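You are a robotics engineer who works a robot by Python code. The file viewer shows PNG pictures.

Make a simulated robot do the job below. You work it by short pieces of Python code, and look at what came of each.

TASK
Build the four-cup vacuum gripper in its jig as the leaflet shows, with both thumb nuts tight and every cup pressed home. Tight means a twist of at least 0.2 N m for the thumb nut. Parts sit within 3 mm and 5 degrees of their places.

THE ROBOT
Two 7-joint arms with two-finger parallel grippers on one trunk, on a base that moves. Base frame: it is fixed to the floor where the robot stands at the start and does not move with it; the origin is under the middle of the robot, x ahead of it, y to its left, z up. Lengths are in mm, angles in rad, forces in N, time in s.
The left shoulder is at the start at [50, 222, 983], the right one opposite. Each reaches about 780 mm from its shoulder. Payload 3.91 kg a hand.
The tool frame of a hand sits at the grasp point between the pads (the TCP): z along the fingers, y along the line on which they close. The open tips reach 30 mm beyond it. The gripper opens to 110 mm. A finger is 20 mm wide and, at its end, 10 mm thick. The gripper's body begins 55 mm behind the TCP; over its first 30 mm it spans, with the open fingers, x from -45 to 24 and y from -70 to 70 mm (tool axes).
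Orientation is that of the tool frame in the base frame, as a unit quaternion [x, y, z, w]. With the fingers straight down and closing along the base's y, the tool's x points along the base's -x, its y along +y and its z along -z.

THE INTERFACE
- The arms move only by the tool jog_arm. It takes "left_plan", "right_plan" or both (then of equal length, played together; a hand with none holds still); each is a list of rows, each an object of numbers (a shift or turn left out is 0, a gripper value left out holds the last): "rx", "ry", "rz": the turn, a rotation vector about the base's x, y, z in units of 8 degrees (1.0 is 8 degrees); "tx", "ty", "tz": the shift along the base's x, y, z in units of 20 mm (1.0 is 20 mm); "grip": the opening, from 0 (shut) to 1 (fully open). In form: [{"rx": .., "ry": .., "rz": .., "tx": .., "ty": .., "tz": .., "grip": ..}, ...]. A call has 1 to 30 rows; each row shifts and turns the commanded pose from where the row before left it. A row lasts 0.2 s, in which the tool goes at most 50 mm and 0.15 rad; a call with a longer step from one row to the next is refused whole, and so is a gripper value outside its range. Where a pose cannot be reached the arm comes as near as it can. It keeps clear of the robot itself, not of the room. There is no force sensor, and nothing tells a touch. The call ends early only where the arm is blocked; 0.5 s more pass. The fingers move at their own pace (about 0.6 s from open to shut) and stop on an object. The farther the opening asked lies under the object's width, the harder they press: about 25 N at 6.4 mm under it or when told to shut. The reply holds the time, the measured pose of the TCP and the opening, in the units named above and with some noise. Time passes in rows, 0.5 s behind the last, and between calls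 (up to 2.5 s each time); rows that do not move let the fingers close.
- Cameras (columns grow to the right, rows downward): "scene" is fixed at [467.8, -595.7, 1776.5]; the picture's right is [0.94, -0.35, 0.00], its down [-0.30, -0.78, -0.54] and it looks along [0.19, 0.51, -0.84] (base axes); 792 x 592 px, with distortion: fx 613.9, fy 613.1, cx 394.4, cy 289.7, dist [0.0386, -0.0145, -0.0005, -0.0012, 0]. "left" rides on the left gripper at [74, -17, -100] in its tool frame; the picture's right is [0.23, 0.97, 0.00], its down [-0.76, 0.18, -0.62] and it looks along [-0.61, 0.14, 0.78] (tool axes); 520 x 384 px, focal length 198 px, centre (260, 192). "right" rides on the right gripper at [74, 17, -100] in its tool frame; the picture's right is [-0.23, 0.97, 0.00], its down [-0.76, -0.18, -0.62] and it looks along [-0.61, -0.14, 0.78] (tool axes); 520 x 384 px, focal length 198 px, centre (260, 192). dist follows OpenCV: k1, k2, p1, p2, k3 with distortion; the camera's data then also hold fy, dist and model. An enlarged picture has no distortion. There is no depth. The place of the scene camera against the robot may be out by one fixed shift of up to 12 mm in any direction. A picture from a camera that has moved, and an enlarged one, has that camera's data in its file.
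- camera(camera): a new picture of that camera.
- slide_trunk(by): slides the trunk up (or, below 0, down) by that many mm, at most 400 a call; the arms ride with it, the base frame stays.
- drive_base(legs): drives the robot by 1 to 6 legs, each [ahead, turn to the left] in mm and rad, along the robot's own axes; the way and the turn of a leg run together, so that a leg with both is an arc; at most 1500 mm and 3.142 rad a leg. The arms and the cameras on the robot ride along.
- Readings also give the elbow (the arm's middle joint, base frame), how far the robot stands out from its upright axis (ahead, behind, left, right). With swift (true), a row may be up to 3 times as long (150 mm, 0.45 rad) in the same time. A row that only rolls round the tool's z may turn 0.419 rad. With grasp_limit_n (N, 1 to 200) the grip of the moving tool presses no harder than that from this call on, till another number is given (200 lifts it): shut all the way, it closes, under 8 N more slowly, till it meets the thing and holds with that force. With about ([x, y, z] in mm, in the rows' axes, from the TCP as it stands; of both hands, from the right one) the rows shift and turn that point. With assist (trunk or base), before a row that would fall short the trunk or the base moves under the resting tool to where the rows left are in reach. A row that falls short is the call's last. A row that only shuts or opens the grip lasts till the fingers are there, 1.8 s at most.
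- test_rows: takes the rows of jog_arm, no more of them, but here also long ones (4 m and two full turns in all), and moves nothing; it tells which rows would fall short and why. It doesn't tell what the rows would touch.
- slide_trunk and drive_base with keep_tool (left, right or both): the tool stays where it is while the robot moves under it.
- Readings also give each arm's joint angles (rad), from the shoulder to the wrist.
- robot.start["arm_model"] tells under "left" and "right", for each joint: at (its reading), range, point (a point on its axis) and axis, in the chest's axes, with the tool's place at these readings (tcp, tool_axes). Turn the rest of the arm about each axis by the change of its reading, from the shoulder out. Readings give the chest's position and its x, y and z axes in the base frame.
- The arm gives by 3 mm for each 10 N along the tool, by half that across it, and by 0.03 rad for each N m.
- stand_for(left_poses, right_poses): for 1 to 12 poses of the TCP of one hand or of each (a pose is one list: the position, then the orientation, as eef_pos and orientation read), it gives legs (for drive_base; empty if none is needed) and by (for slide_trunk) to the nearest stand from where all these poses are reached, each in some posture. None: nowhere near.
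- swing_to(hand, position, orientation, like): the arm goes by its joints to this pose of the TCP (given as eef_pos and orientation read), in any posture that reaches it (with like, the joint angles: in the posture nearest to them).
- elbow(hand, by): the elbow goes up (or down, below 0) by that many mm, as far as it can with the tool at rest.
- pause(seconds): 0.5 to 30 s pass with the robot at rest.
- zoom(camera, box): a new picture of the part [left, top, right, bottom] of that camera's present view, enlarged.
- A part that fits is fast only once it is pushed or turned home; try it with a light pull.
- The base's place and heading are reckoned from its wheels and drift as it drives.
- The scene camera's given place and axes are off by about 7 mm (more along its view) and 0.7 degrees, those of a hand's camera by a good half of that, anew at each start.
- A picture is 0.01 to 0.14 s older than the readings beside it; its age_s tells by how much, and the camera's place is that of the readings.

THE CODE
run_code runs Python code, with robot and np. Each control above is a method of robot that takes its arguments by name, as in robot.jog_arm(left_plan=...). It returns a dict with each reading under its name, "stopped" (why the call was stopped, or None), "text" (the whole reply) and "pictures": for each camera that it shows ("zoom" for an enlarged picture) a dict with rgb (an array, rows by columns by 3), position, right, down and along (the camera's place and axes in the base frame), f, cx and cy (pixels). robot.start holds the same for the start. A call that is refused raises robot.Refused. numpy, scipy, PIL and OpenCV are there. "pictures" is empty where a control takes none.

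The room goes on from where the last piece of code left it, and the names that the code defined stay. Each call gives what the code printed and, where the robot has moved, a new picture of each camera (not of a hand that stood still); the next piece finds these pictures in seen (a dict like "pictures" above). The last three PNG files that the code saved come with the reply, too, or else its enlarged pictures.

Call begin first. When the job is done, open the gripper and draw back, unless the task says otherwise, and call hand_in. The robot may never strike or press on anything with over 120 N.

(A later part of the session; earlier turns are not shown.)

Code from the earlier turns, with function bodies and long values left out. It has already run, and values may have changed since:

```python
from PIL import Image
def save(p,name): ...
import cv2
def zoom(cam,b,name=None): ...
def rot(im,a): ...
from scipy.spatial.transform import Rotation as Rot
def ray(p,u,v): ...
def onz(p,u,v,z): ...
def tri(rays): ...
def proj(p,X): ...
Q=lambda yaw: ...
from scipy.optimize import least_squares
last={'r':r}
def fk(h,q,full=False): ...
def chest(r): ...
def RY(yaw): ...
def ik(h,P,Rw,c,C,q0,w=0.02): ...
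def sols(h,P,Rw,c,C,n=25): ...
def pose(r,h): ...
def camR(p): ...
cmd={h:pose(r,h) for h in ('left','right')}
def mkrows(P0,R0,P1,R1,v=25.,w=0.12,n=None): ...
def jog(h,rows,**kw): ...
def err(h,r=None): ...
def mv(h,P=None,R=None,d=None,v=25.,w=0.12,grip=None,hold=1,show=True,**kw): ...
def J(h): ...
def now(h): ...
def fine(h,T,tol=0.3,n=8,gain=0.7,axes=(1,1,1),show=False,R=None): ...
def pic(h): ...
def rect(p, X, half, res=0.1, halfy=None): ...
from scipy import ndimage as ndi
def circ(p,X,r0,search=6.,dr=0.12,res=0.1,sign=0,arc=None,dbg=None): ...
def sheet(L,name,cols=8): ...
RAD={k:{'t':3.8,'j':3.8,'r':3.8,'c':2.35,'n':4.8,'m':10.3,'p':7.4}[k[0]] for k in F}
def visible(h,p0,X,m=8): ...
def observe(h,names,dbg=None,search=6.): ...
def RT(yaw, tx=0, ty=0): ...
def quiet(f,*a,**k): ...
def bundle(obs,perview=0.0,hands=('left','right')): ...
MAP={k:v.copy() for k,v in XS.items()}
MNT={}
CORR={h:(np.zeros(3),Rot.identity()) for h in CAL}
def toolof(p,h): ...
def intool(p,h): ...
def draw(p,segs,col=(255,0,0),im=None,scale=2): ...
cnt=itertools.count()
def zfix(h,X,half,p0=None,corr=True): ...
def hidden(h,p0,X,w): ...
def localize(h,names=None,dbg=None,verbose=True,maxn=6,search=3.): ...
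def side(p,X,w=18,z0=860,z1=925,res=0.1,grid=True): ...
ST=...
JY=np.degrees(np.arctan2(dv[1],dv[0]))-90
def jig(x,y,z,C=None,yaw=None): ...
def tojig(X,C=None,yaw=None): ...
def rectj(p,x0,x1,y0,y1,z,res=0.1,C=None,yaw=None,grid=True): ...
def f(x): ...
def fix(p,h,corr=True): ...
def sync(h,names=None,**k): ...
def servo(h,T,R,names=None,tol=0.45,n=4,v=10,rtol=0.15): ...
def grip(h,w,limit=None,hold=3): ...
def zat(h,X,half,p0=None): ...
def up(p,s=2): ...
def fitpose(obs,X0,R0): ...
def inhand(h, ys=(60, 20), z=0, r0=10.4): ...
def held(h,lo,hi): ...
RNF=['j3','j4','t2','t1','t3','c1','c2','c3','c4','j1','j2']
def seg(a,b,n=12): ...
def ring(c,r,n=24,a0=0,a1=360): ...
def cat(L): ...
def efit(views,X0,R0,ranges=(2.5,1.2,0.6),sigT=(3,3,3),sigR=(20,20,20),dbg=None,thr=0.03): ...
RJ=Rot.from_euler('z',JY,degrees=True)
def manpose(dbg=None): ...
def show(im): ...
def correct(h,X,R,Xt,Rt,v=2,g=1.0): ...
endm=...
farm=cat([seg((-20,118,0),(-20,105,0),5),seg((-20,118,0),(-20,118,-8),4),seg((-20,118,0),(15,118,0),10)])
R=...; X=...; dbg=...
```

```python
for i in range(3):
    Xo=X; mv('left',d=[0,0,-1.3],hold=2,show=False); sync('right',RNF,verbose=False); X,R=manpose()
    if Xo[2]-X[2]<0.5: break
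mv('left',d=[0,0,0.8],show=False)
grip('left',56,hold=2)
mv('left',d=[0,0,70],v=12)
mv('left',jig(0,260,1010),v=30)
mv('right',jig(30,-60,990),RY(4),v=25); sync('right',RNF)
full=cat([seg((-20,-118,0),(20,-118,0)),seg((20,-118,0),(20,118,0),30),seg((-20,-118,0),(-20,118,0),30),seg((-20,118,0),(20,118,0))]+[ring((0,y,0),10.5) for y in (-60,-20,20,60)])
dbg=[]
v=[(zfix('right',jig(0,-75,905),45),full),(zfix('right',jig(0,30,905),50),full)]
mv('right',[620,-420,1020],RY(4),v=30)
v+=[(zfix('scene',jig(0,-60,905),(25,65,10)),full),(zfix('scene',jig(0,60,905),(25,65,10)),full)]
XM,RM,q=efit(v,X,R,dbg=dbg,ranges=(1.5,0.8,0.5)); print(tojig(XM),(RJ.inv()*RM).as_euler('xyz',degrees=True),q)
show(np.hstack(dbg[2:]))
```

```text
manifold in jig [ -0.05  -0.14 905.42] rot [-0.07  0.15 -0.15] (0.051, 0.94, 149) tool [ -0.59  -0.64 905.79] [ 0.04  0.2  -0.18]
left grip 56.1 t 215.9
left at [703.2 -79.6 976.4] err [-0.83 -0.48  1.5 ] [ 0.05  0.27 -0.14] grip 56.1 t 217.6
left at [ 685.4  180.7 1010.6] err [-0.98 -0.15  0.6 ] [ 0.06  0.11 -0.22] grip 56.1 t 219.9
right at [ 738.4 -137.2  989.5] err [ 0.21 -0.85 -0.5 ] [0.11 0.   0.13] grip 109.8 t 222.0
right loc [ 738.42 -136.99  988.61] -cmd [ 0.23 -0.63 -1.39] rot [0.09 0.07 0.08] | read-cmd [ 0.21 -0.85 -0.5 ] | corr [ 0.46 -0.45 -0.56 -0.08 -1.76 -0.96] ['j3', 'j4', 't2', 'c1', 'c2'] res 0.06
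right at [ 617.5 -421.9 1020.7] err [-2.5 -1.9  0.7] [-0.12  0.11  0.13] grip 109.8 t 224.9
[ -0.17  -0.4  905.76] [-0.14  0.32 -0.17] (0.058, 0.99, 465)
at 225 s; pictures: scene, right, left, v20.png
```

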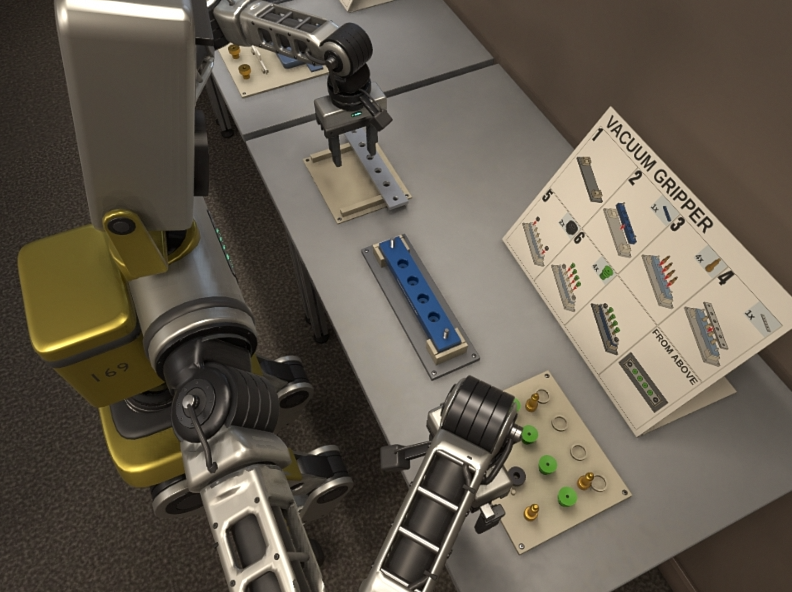

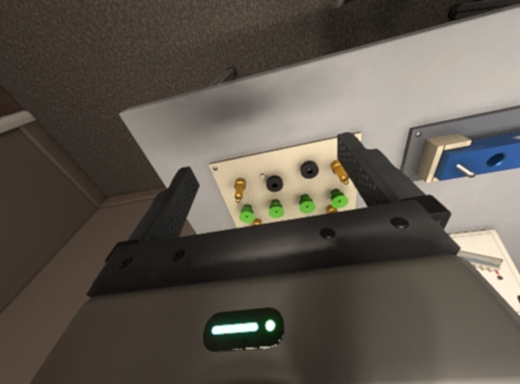

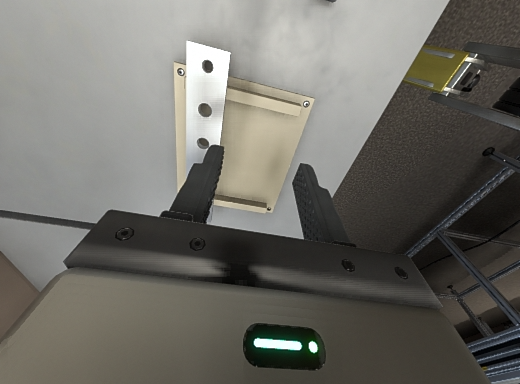

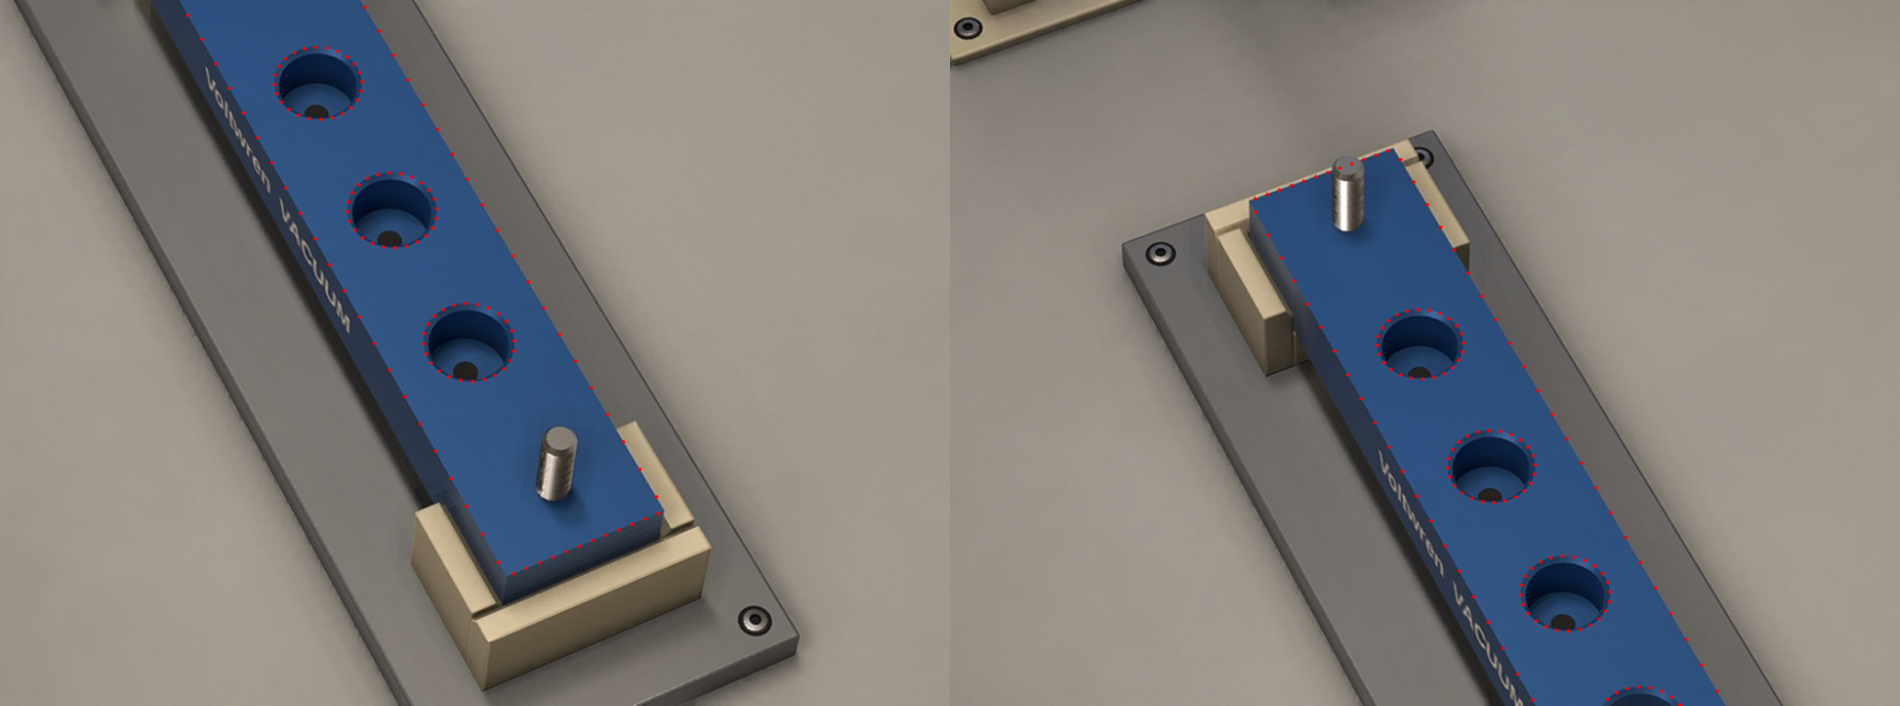

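```python
RM=Rot.from_euler('z',JY-0.17,degrees=True); XM=np.array([XM[0],XM[1],905.9])
def man(x,y,z=0): return XM+RM.apply([x,y,z])
for i,y in enumerate((-60,-20,20,60)): MAP[f'm{i+1}']=man(0,y); RAD[f'm{i+1}']=10.5
def revol(secs,rings=()):
    """secs: (r,z0,z1,n) side lines; rings: (r,z,which) which: 'all','near','far'"""
    def m(X,R,p):
        c=R.inv().apply(p['position']-X); a=np.arctan2(c[1],c[0]); D=np.hypot(c[0],c[1]); L=[]
        for r,z0,z1,n in secs:
            b=np.arccos(min(r/D,1))
            for s in (1,-1):
                x,y=r*np.cos(a+s*b),r*np.sin(a+s*b); L.append(seg((x,y,z0),(x,y,z1),n))
        for r,z,w in rings:
            A=np.degrees(a)
            L.append(ring((0,0,z),r,16) if w=='all' else ring((0,0,z),r,10,A-75,A+75) if w=='near' else ring((0,0,z),r,10,A+110,A+250))
        return cat(L)
    return m
stem=revol([(9,1.5,13,5),(6,17,38,8),(3.5,42,47,3)],[(9,0.6,'near'),(2.3,49,'far')])
I3=Rot.identity()
SV={n:[] for n in ST}
TN=['t1','t2','t3','c1','c2','c3','c4','j3','j4']
for n in ST: ST[n]=np.array([ST[n][0],ST[n][1],868.2])
mv('right',[600,-330,1020],RY(4),v=30)
for n in ST: SV[n].append(zfix('scene',ST[n]+[0,0,25],28))
mv('right',[730,-395,985],RY(4),v=30); sync('right',TN)
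for n in ST: SV[n].append(zfix('right',ST[n]+[0,0,25],25))
mv('right',[790,-395,985],RY(4),v=30); sync('right',TN)
for n in ST: SV[n].append(zfix('right',ST[n]+[0,0,25],25))
D_=[]
for n in ST:
    dbg=[]; X,R,q=efit([(p,stem) for p in SV[n]],ST[n],I3,sigT=(2,2,0.05),sigR=(0.5,0.5,0.01),ranges=(2,1,0.5),dbg=dbg); print(n,X,X-ST[n],q); ST[n]=X
    D_.append(np.hstack([cv2.resize(d,(600,443),interpolation=cv2.INTER_AREA) for d in dbg]))
show(np.vstack(D_[:2]));show(np.vstack(D_[2:]))
```

```text
right at [ 601.2 -329.5 1021.7] err [1.2 0.5 1.7] [-0.12  0.11  0.13] grip 109.8 t 226.3
right at [ 729.7 -395.3  986.3] err [-0.3 -0.3  1.3] [-0.23 -0.01 -0.33] grip 109.8 t 227.9
right loc [ 728.96 -394.49  985.72] -cmd [-1.04  0.51  0.72] rot [-0.21 -0.08 -0.26] | read-cmd [-0.3 -0.3  1.3] | corr [ 0.21 -0.26 -0.91 -1.48  0.23  0.27] ['t2', 't1', 'c2', 'c3', 'c4', 'j3'] res 0.03
right at [ 789.8 -396.1  985.8] err [-0.2 -1.1  0.8] [-0.11 -0.    0.13] grip 109.8 t 229.0
right loc [ 789.59 -394.76  986.09] -cmd [-0.41  0.24  1.09] rot [-0.16 -0.06  0.12] | read-cmd [-0.2 -1.1  0.8] | corr [ 0.78  0.77  0.49 -0.16 -0.45 -0.93] ['c2', 'c3', 'c1', 'c4', 't1', 'j4'] res 0.01
s1 [ 707.53 -322.43  868.21] [0.23 0.87 0.01] (0.126, 0.73, 131)
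s2 [ 795.34 -325.21  868.19] [ 0.84  0.29 -0.01] (0.129, 0.71, 141)
s3 [ 808.95 -458.59  868.19] [ 0.45 -1.09 -0.01] (0.165, 0.7, 153)
s4 [ 716.17 -469.39  868.21] [-0.33  0.11  0.01] (0.149, 0.75, 153)
at 229 s; pictures: scene, right, v21.png, v22.png
```

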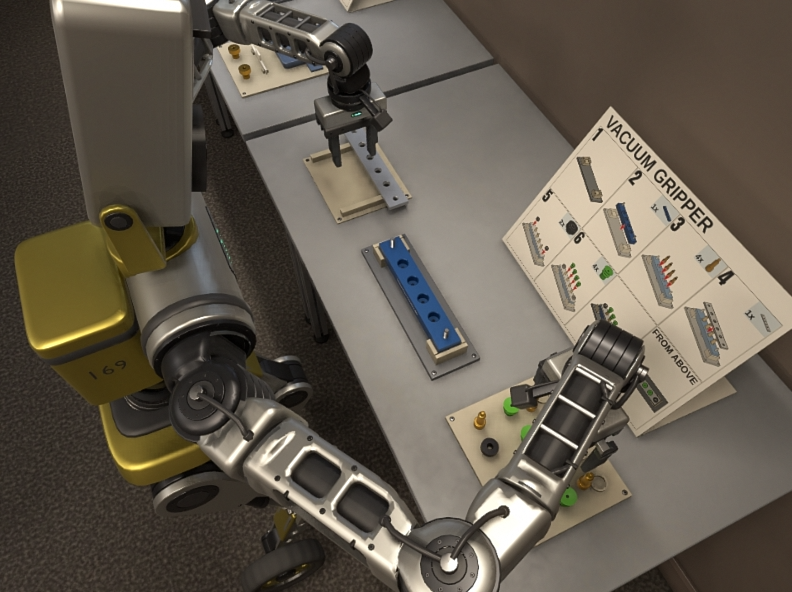

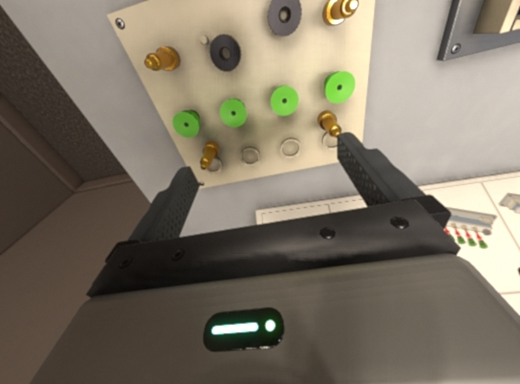

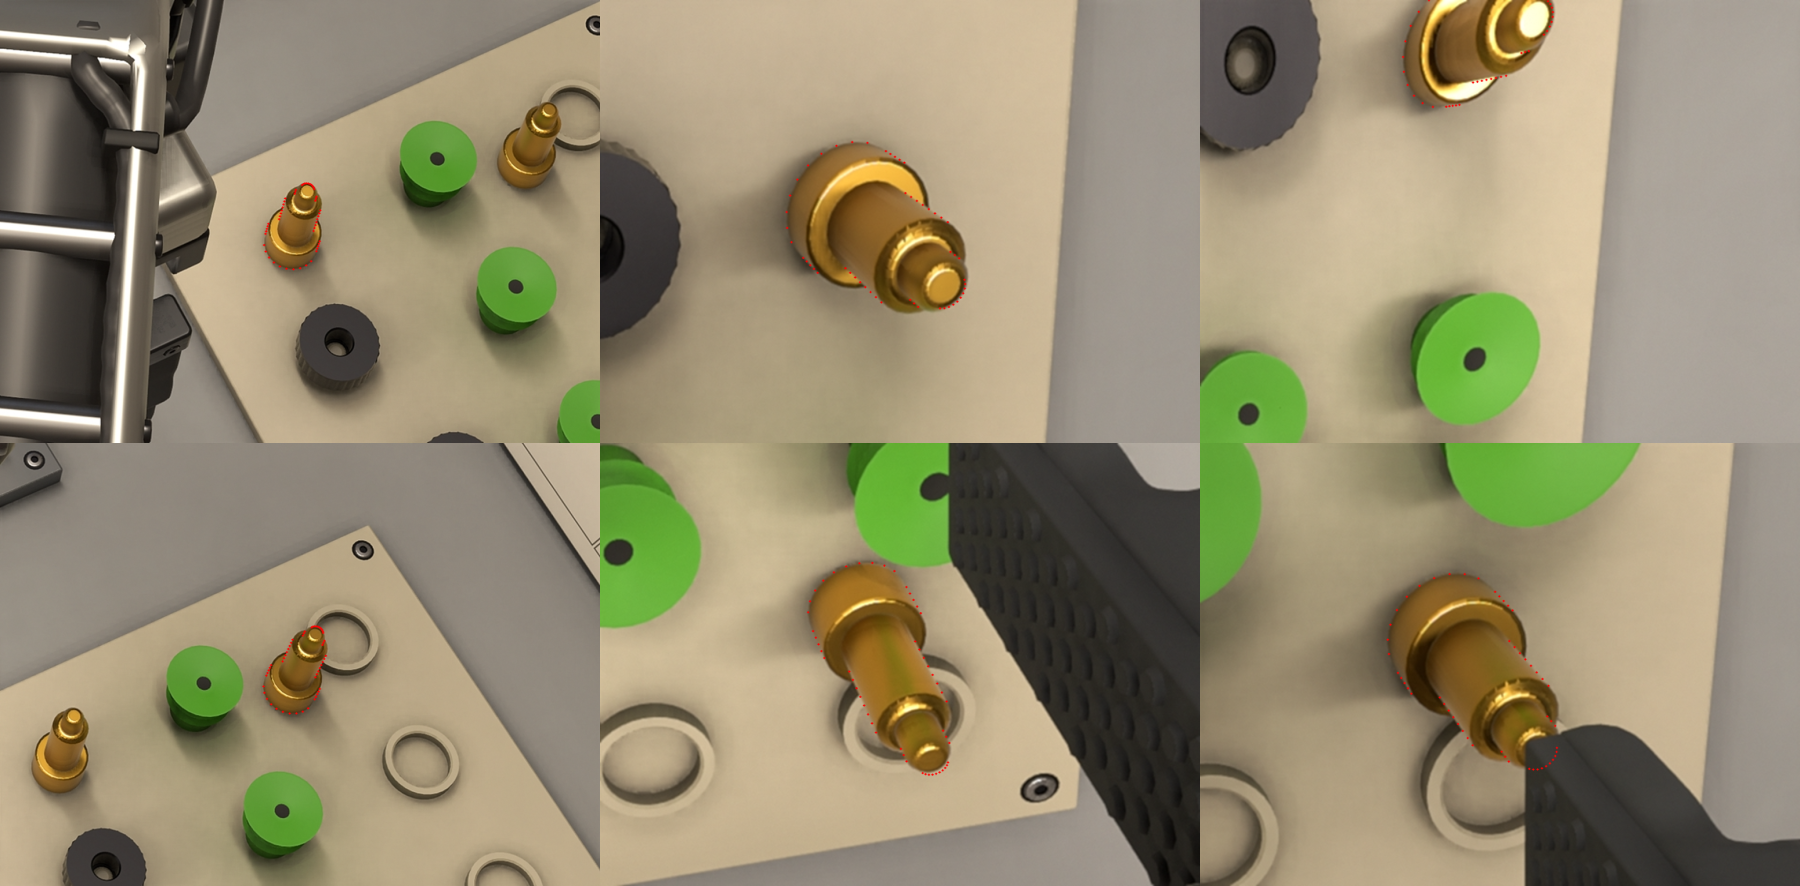

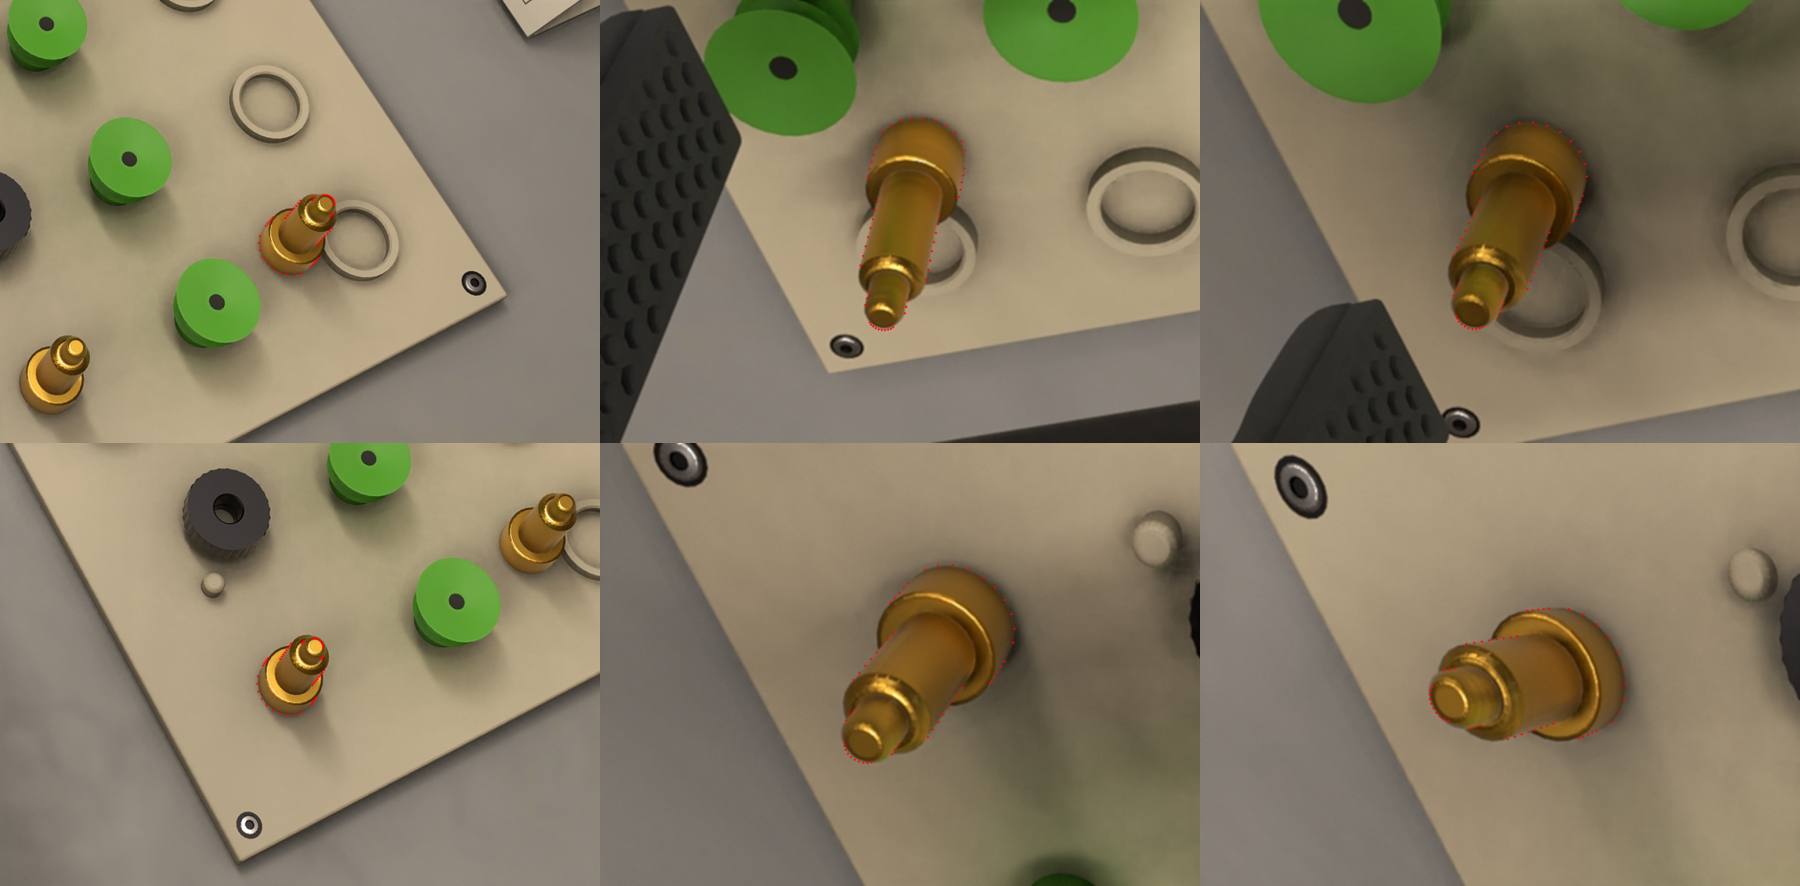

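```python
stem=revol([(8.87,1.5,13,5),(5.87,17,37,8),(3.37,42,46,3)],[(8.87,0.6,'near'),(2.3,48,'far')])
def hiddenv(h,p0,Xs,w,m=1.5,heldr=0,heldz=(0,0)):
    Pt,Rt=toolof(p0,h); a=MNT[h][0]; b=Rt.inv().apply(np.array(Xs)-Pt)
    pts=a+(b-a)[:,None]*np.linspace(0,1,120)[None,:,None]
    x,y,z=np.moveaxis(pts,-1,0)
    fing=(abs(x)<10+m)&(z<30+m)&(z>-55)&(abs(y)>w/2-m)&(abs(y)<w/2+np.where(z>14,10,19)+m)
    body=(x<26+m)&(x>-45)&(z<-55+m)&(z>-120)&(abs(y)<72)
    hd=(np.hypot(x,y)<heldr+m)&(z>heldz[0]-m)&(z<heldz[1]+m) if heldr else False
    return (fing|body|hd).any(1)
def locmodel(h,model,X0,R0,spots,heldr=0,heldz=(0,0),dbg=None,verbose=True,ranges=(2.5,1.2,0.6)):
    """find the camera's true pose from a fixed, known part"""
    p0=fix(pic(h),h,False); w=last['r'][h+'_grip_width']
    pts,tan=model; ok=~hiddenv(h,p0,X0+R0.apply(pts),w,heldr=heldr,heldz=heldz); m=(pts[ok],tan[ok])
    v=[(zfix(h,S_,half,p0,False),m) for S_,half in spots]
    Pt=toolof(p0,h)[0]; c=R0.inv().apply(Pt-X0)   # fit about the tool point
    v=[(p,(m[0]-c,m[1])) for p,m in v]
    X,R,q=efit(v,Pt,R0,sigT=(0.8,0.8,0.8),sigR=(1,1,1),dbg=dbg,ranges=ranges)
    dR=R0*R.inv(); o=p0['position']; CORR[h]=(Pt+dR.apply(o-X)-o,dR)
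    P,Rt=toolof(fix(pic(h),h),h)
    if verbose: print(h,'locm',tojig(P),'-cmd',P-cmd[h][0],'rot',np.degrees((Rt*cmd[h][1].inv()).as_rotvec()),'corr',CORR[h][0],dR.as_rotvec()*1000,q)
    return P,Rt
def partinhand(h,model,X0,half=20,zc=20,sigT=(2,2,0.3),sigR=(30,30,0.01),dbg=None,ranges=(2,1,0.5),R0=None):
    R0=R0 or Rot.from_euler('x',180,degrees=True)
    p0=intool(pic(h),h); p=intool(zat(h,np.array(X0)+R0.apply([0,0,zc]),half,p0),h)
    return efit([(p,model)],X0,R0,sigT=sigT,sigR=sigR,dbg=dbg,ranges=ranges)
def approach(h,X,zs,R,names,opening,tol=0.6):
    mv(h,[X[0],X[1],zs[0]],R,v=25,grip=opening,hold=2,show=False); P,Rm,_=sync(h,names,verbose=False)
    for z in zs[1:]:
        mv(h,[X[0],X[1],z],R,v=8,hold=2,show=False); P,Rm,_=sync(h,names,verbose=False)
    for i in range(3):
        e=P-np.array([X[0],X[1],zs[-1]])
        if np.abs(e).max()<tol: break
        mv(h,d=-0.7*e,v=3,hold=2,show=False); P,Rm,_=sync(h,names,verbose=False)
    print(h,'approach',P,'err',P-np.array([X[0],X[1],zs[-1]]),np.degrees((Rm*R.inv()).as_rotvec())); return P,Rm
R4=RY(JY); TN=['t1','t2','t3','c1','c2','c3','c4','j3','j4','n1','n2']
P,R=approach('right',ST['s1'],[975,950,930,916.5],R4,TN,26)
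p=zfix('right',ST['s1']+[0,0,25],25); dbg=[]
print(efit([(p,stem)],ST['s1'],I3,sigT=(2,2,0.05),sigR=(0.5,0.5,0.01),ranges=(2,1,0.5),dbg=dbg)[::2]); show(dbg[0])
```

```text
right approach [ 707.14 -321.94  916.65] err [-0.39  0.49  0.15] [ 0.    0.1  -0.13]
(array([ 707.7 , -322.55,  868.23]), (0.116, 0.9, 51))
at 235 s; pictures: scene, right, v23.png
```

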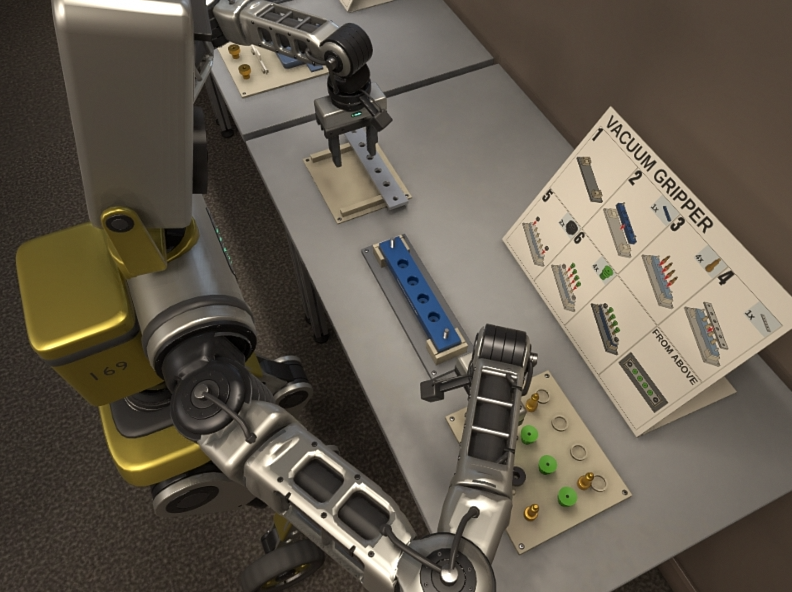

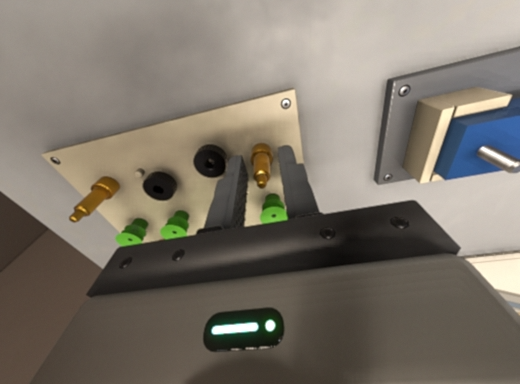

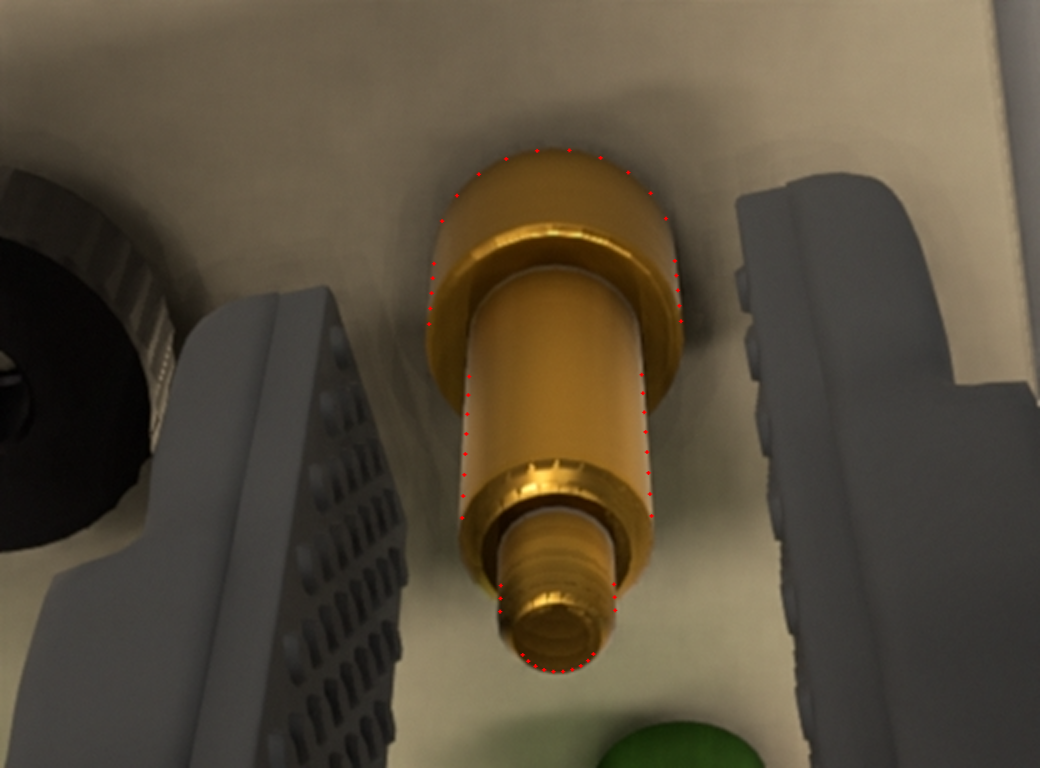

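```python
def softgrip(h,w0,w1,limit=None,n=4):
    rows=[dict(grip=float(w/110)) for w in np.linspace(w0,w1,n)]+[dict(grip=0.)]+[dict(tx=0.)]*3
    r=jog(h,rows,**({} if limit is None else dict(grasp_limit_n=limit))); print(h,'grip',r[h+'_grip_width']); return r
softgrip('right',20,8)
P,R,_=localize('right',TN); Xh=R.inv().apply(ST['s1']-P); print('expected in hand',Xh)
mv('right',d=[0,0,8],v=3); dbg=[]
Xh,Rh,q=partinhand('right',stem,Xh,dbg=dbg); print(Xh,Rh.apply([0,0,1]),q)
mv('right',d=[0,0,76],v=12); held('right',10,13)
Xh,Rh,q=partinhand('right',stem,Xh,dbg=dbg); print(Xh,Rh.apply([0,0,1]),q)
show(np.hstack(dbg))
```

```text
right grip 10.8
right loc [ 707.19 -321.97  916.74] -cmd [ 0.05 -0.03  0.09] rot [ 0.01 -0.01 -0.01] | read-cmd [-0.04  0.04  0.55] | corr [ 1.01  0.39  0.07 -0.44 -0.06 -1.48] ['t2', 'j3', 'j4', 't1'] res 0.02
expected in hand [-0.38 -0.5  48.53]
right at [ 708.  -321.7  925.7] err [0.86 0.24 1.05] [ 0.11 -0.09 -0.13] grip 10.8 t 237.6
[-0.55 -0.17 48.42] [ 0.  0. -1.] (0.075, 0.92, 37)
right at [ 709.  -320.8 1001.5] err [1.86 1.14 0.85] [ 0.11 -0.09 -0.13] grip 10.8 t 239.8
[-0.38  0.05 48.29] [-0. -0. -1.] (0.054, 0.89, 38)
at 240 s; pictures: scene, right, v24.png
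```

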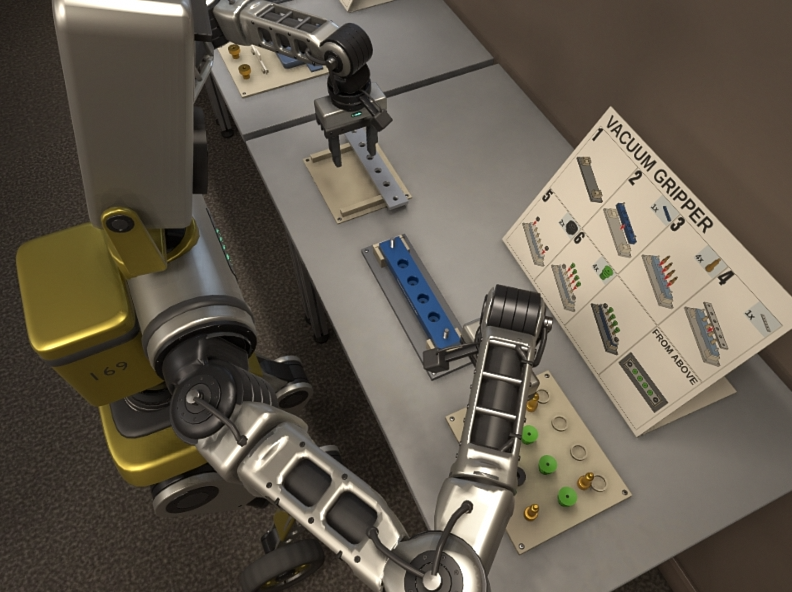

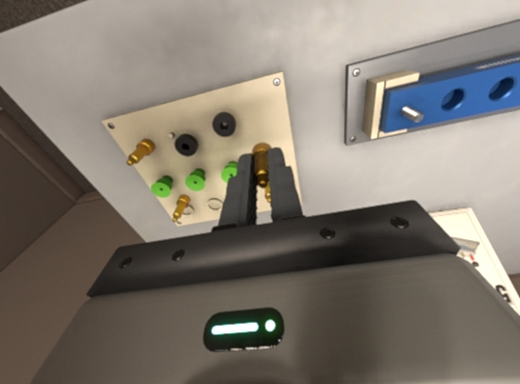

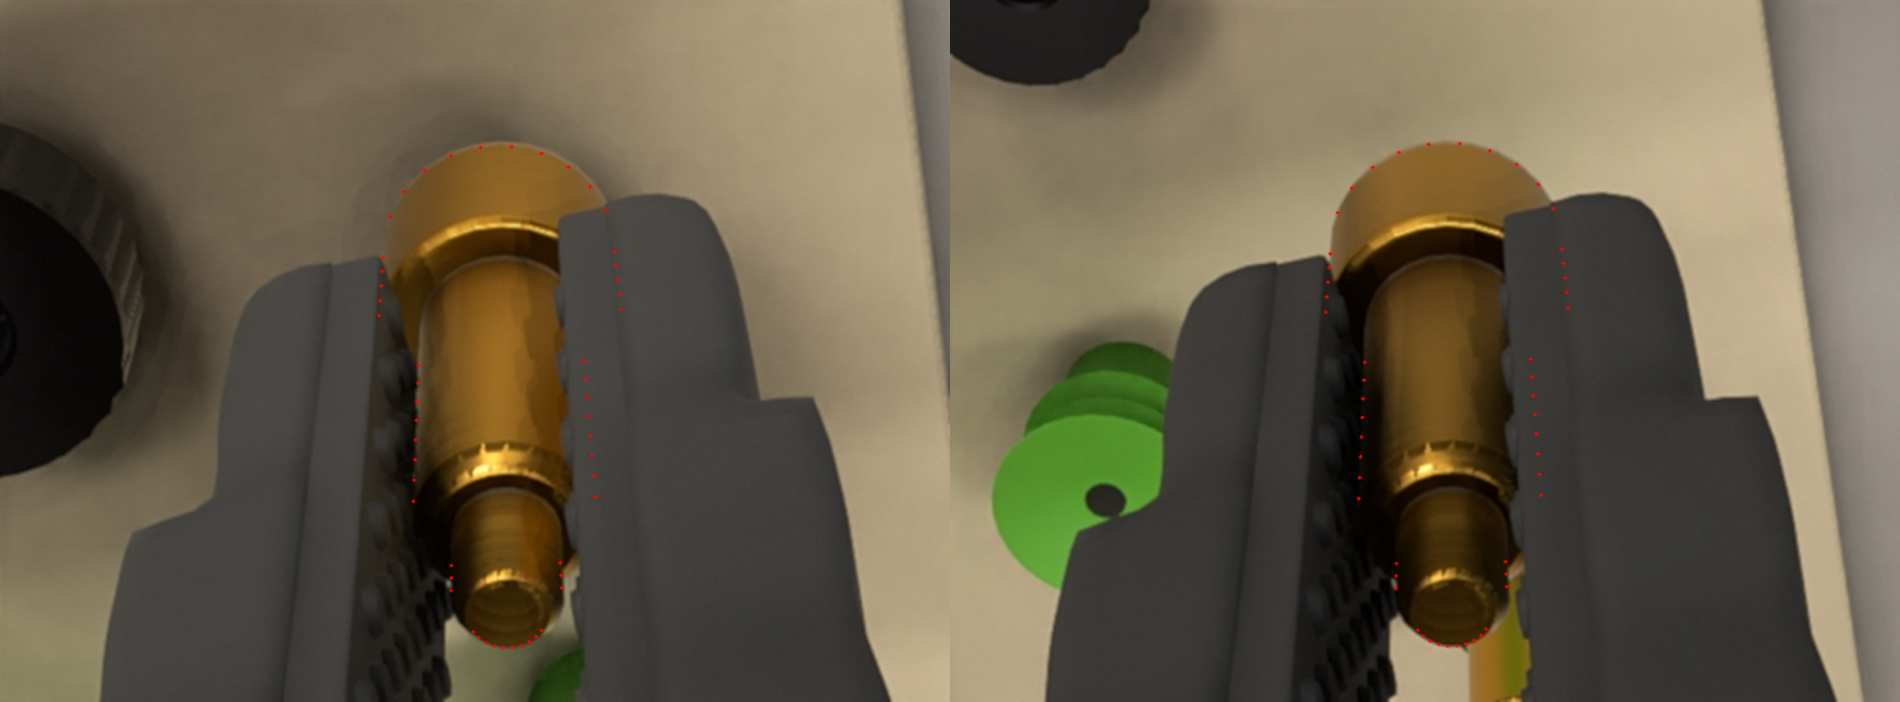

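```python
def carry(h,T,lo,hi,v=12,step=80,R=None):
    P0=cmd[h][0].copy(); R0=cmd[h][1]; T=np.array(T,float); n=max(1,int(np.ceil(np.linalg.norm(T-P0)/step)))
    rv=((R or R0)*R0.inv()).as_rotvec()
    for i in range(1,n+1):
        mv(h,P0+(T-P0)*i/n,Rot.from_rotvec(rv*i/n)*R0,v=v,hold=0 if i<n else 2,show=False); held(h,lo,hi)
def manmodel(empty=(-60,-20,20,60)):
    return cat([seg((-20,-118,0),(20,-118,0)),seg((20,-118,0),(20,118,0),60),seg((-20,-118,0),(-20,118,0),60),seg((-20,118,0),(20,118,0))]+[ring((0,y,0),10.5,32) for y in empty])
def spots(y): return [(man(0,y-35),(22,32,5)),(man(0,y+35),(22,32,5))]
Y=60; T=man(0,Y)
carry('right',[T[0],T[1],1000],10,13,R=R4)
mv('right',[T[0],T[1],962],v=8,hold=2,show=False)
dbg=[]; P,R=locmodel('right',manmodel(),XM,RM,spots(Y),heldr=9,heldz=(0,49),dbg=dbg); cmd['right']=(P,R)
Xh,Rh,q=partinhand('right',stem,Xh); print(Xh,Rh.apply([0,0,1]),q,'bottom-target',P+R.apply(Xh)-T)
show(np.hstack(dbg))
```

```text
right locm [ -0.17  59.05 963.46] -cmd [-0.14 -0.56  1.46] rot [ 0.01  0.04 -0.17] corr [-0.09 -0.63 -0.07] [-0.08 -0.7  -0.3 ] (0.044, 0.81, 119)
[-0.01 -0.01 48.2 ] [-0.01  0.   -1.  ] (0.057, 0.92, 38) bottom-target [-0.17 -0.56  9.35]
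at 249 s; pictures: scene, right, v25.png
```

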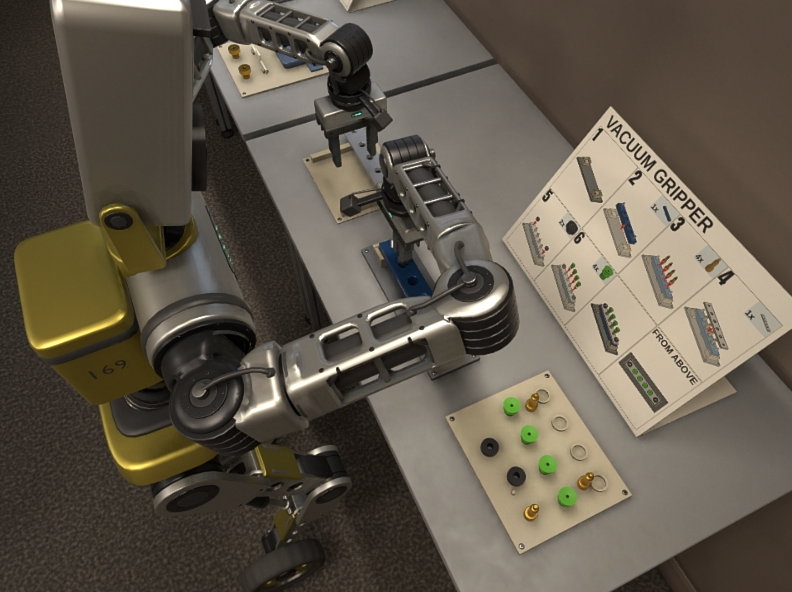

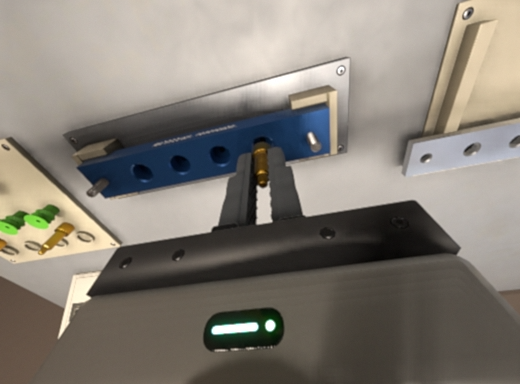

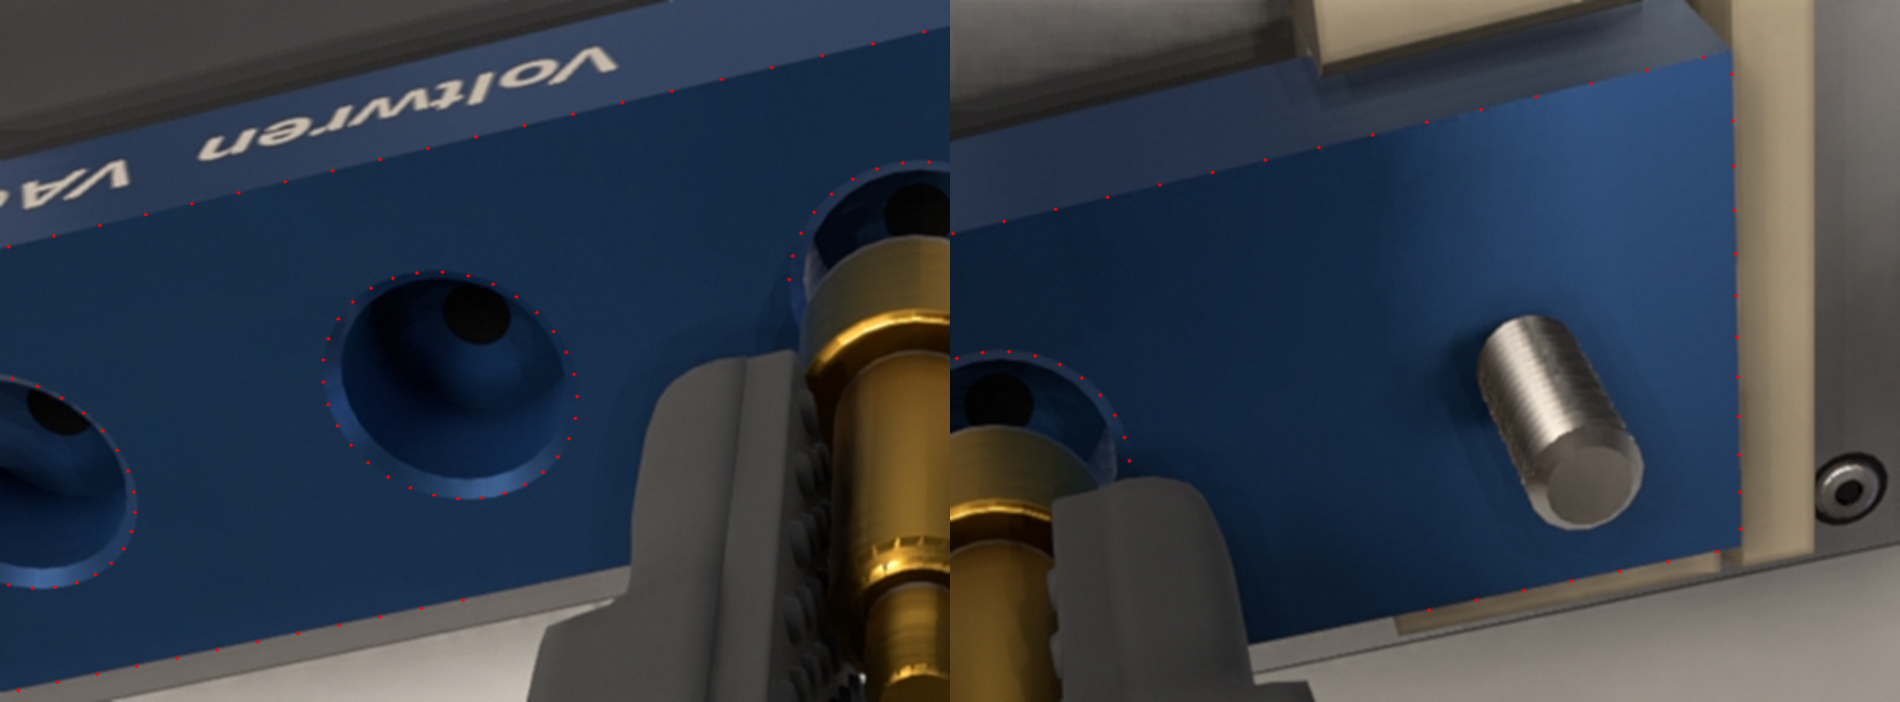

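```python
def insert(h,T,Xh0,model,levels,locf,gain=0.7,half=20,zc=20,stoplag=1.5,v=2.5,tol=0.55):
    """lower the held part's origin to T + level, correcting sideways; returns the last offset"""
    def meas():
        P,R=locf(); Xh,Rh,q=partinhand(h,model,Xh0,half=half,zc=zc); return P,R,Xh,Rh,q,P+R.apply(Xh)-T
    P,R,Xh,Rh,q,e=meas(); lag=0
    for k,z in enumerate(levels):
        for rep in range(4 if k==0 else 1):
            d=np.array([-gain*e[0],-gain*e[1],z-e[2]]); e0=e
            mv(h,d=d,v=v,hold=2,show=False); P,R,Xh,Rh,q,e=meas(); lag=e[2]-z
            print(f' level {z}: off',e,'inhand',Xh,(R*Rh).apply([0,0,1])[:2]*57.3,q)
            if np.hypot(e[0],e[1])<tol: break
        if lag>stoplag: print(' stopped by contact'); break
    return e
Xh0=np.array([-0.3,0,48.5])
locf=lambda: locmodel('right',manmodel(),XM,RM,spots(Y),heldr=9,heldz=(0,49),verbose=False)
e=insert('right',T,Xh0,stem,[2,-1.5,-5,-9,-12],locf)
show(zfix('right',T+[0,0,10],25))
```

```text
level 2: off [-0.98 -0.19  1.63] inhand [-0.09 -0.09 48.41] [0.59 0.19] (0.063, 0.9, 39)
 level 2: off [-0.98 -0.24  1.79] inhand [-0.09 -0.12 48.42] [0.59 0.23] (0.068, 0.9, 40)
 level 2: off [0.47 0.24 2.59] inhand [-0.07 -0.09 48.4 ] [0.57 0.21] (0.065, 0.88, 40)
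 level -1.5: off [ 0.02 -0.48 -1.5 ] inhand [-0.04 -0.13 48.39] [0.63 0.21] (0.066, 0.9, 39)
 level -5: off [ 0.97 -0.42 -5.55] inhand [-1.05 -0.64 48.45] [-0.55  0.82] (0.07, 0.92, 38)
 level -9: off [ 1.88 -0.47 -8.1 ] inhand [-2.07 -0.96 48.48] [-1.69  1.22] (0.058, 0.87, 38)
 level -12: off [ -0.42   0.2  -12.74] inhand [-0.27 -0.13 48.46] [0.22 0.25] (0.062, 0.79, 29)
at 255 s; pictures: scene, right, v26.png
```

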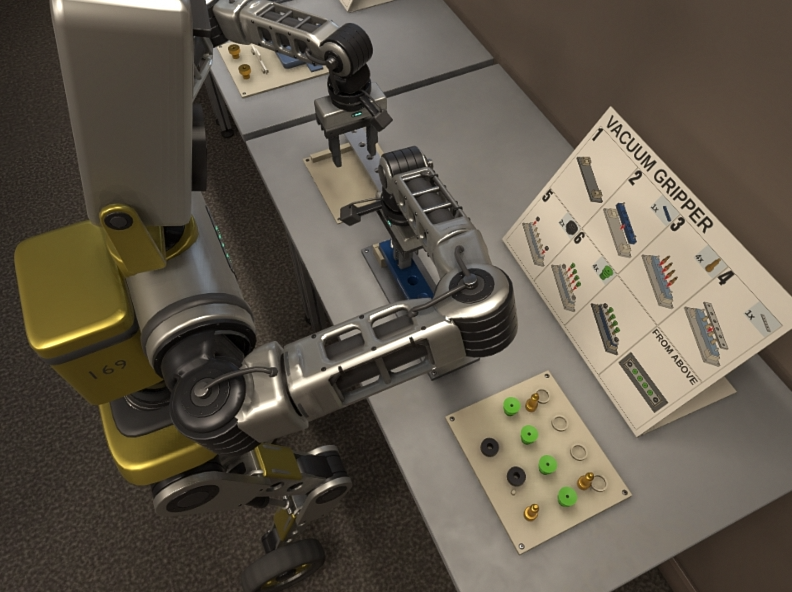

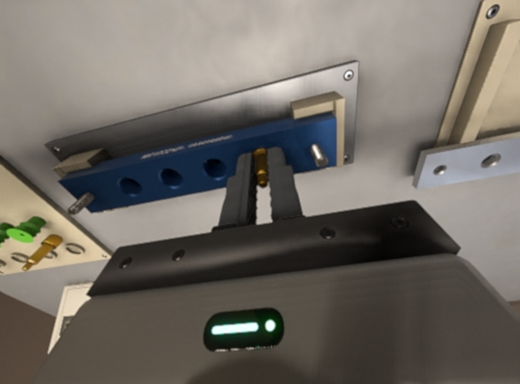

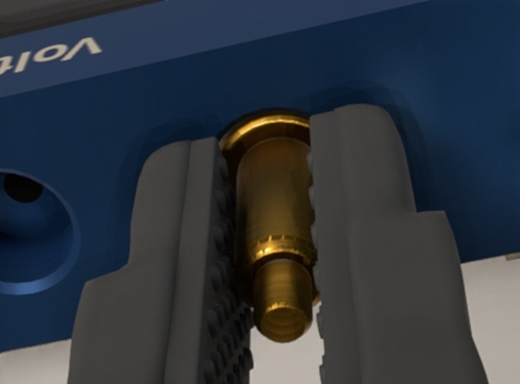

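```python
for i in range(3):
    P0,_=locf(); mv('right',d=[0,0,-1.2],hold=2,show=False); P,R=locf(); print(P+R.apply(Xh0)-T,P-P0)
    if P0[2]-P[2]<0.4: break
mv('right',d=[0,0,1],show=False)
grip('right',24,hold=1)
P,R=locmodel('right',manmodel(),XM,RM,spots(Y),heldr=9,heldz=(0,49)); cmd['right']=(P,R)
stemtop=revol([(5.87,17,37,8),(3.37,42,46,3)],[(2.3,48,'far'),(8.6,14,'near')])
dbg=[]; p=zfix('right',T+[0,0,12],22); X,R_,q=efit([(p,stemtop)],T+[0,0,-14],I3,sigT=(0.3,0.3,2),sigR=(10,10,0.01),dbg=dbg,ranges=(1.5,0.8,0.5)); print(X-T,R_.as_rotvec()*57.3,q); show(dbg[0])
mv('right',d=[0,0,55],v=10)
```

```text
[ -0.38   0.37 -13.54] [ 0.07  0.13 -0.75]
[ -0.38   0.39 -13.59] [-0.1  -0.05 -0.02]
right grip 23.6 t 257.6
right locm [ -1.89  60.65 940.91] -cmd [-0.93 -0.02  0.35] rot [-0.07 -0.15 -0.04] corr [ 1.22 -1.37  0.67] [ 0.45 -0.59 -1.61] (0.027, 0.9, 90)
[ -0.4    0.34 -12.95] [-0.13 -0.17 -0.  ] (0.109, 0.9, 41)
right at [698.5 -17.1 994.3] err [ 0.37  1.06 -1.61] [0.18 0.   0.08] grip 23.6 t 259.3
at 259 s; pictures: scene, right, v27.png
```

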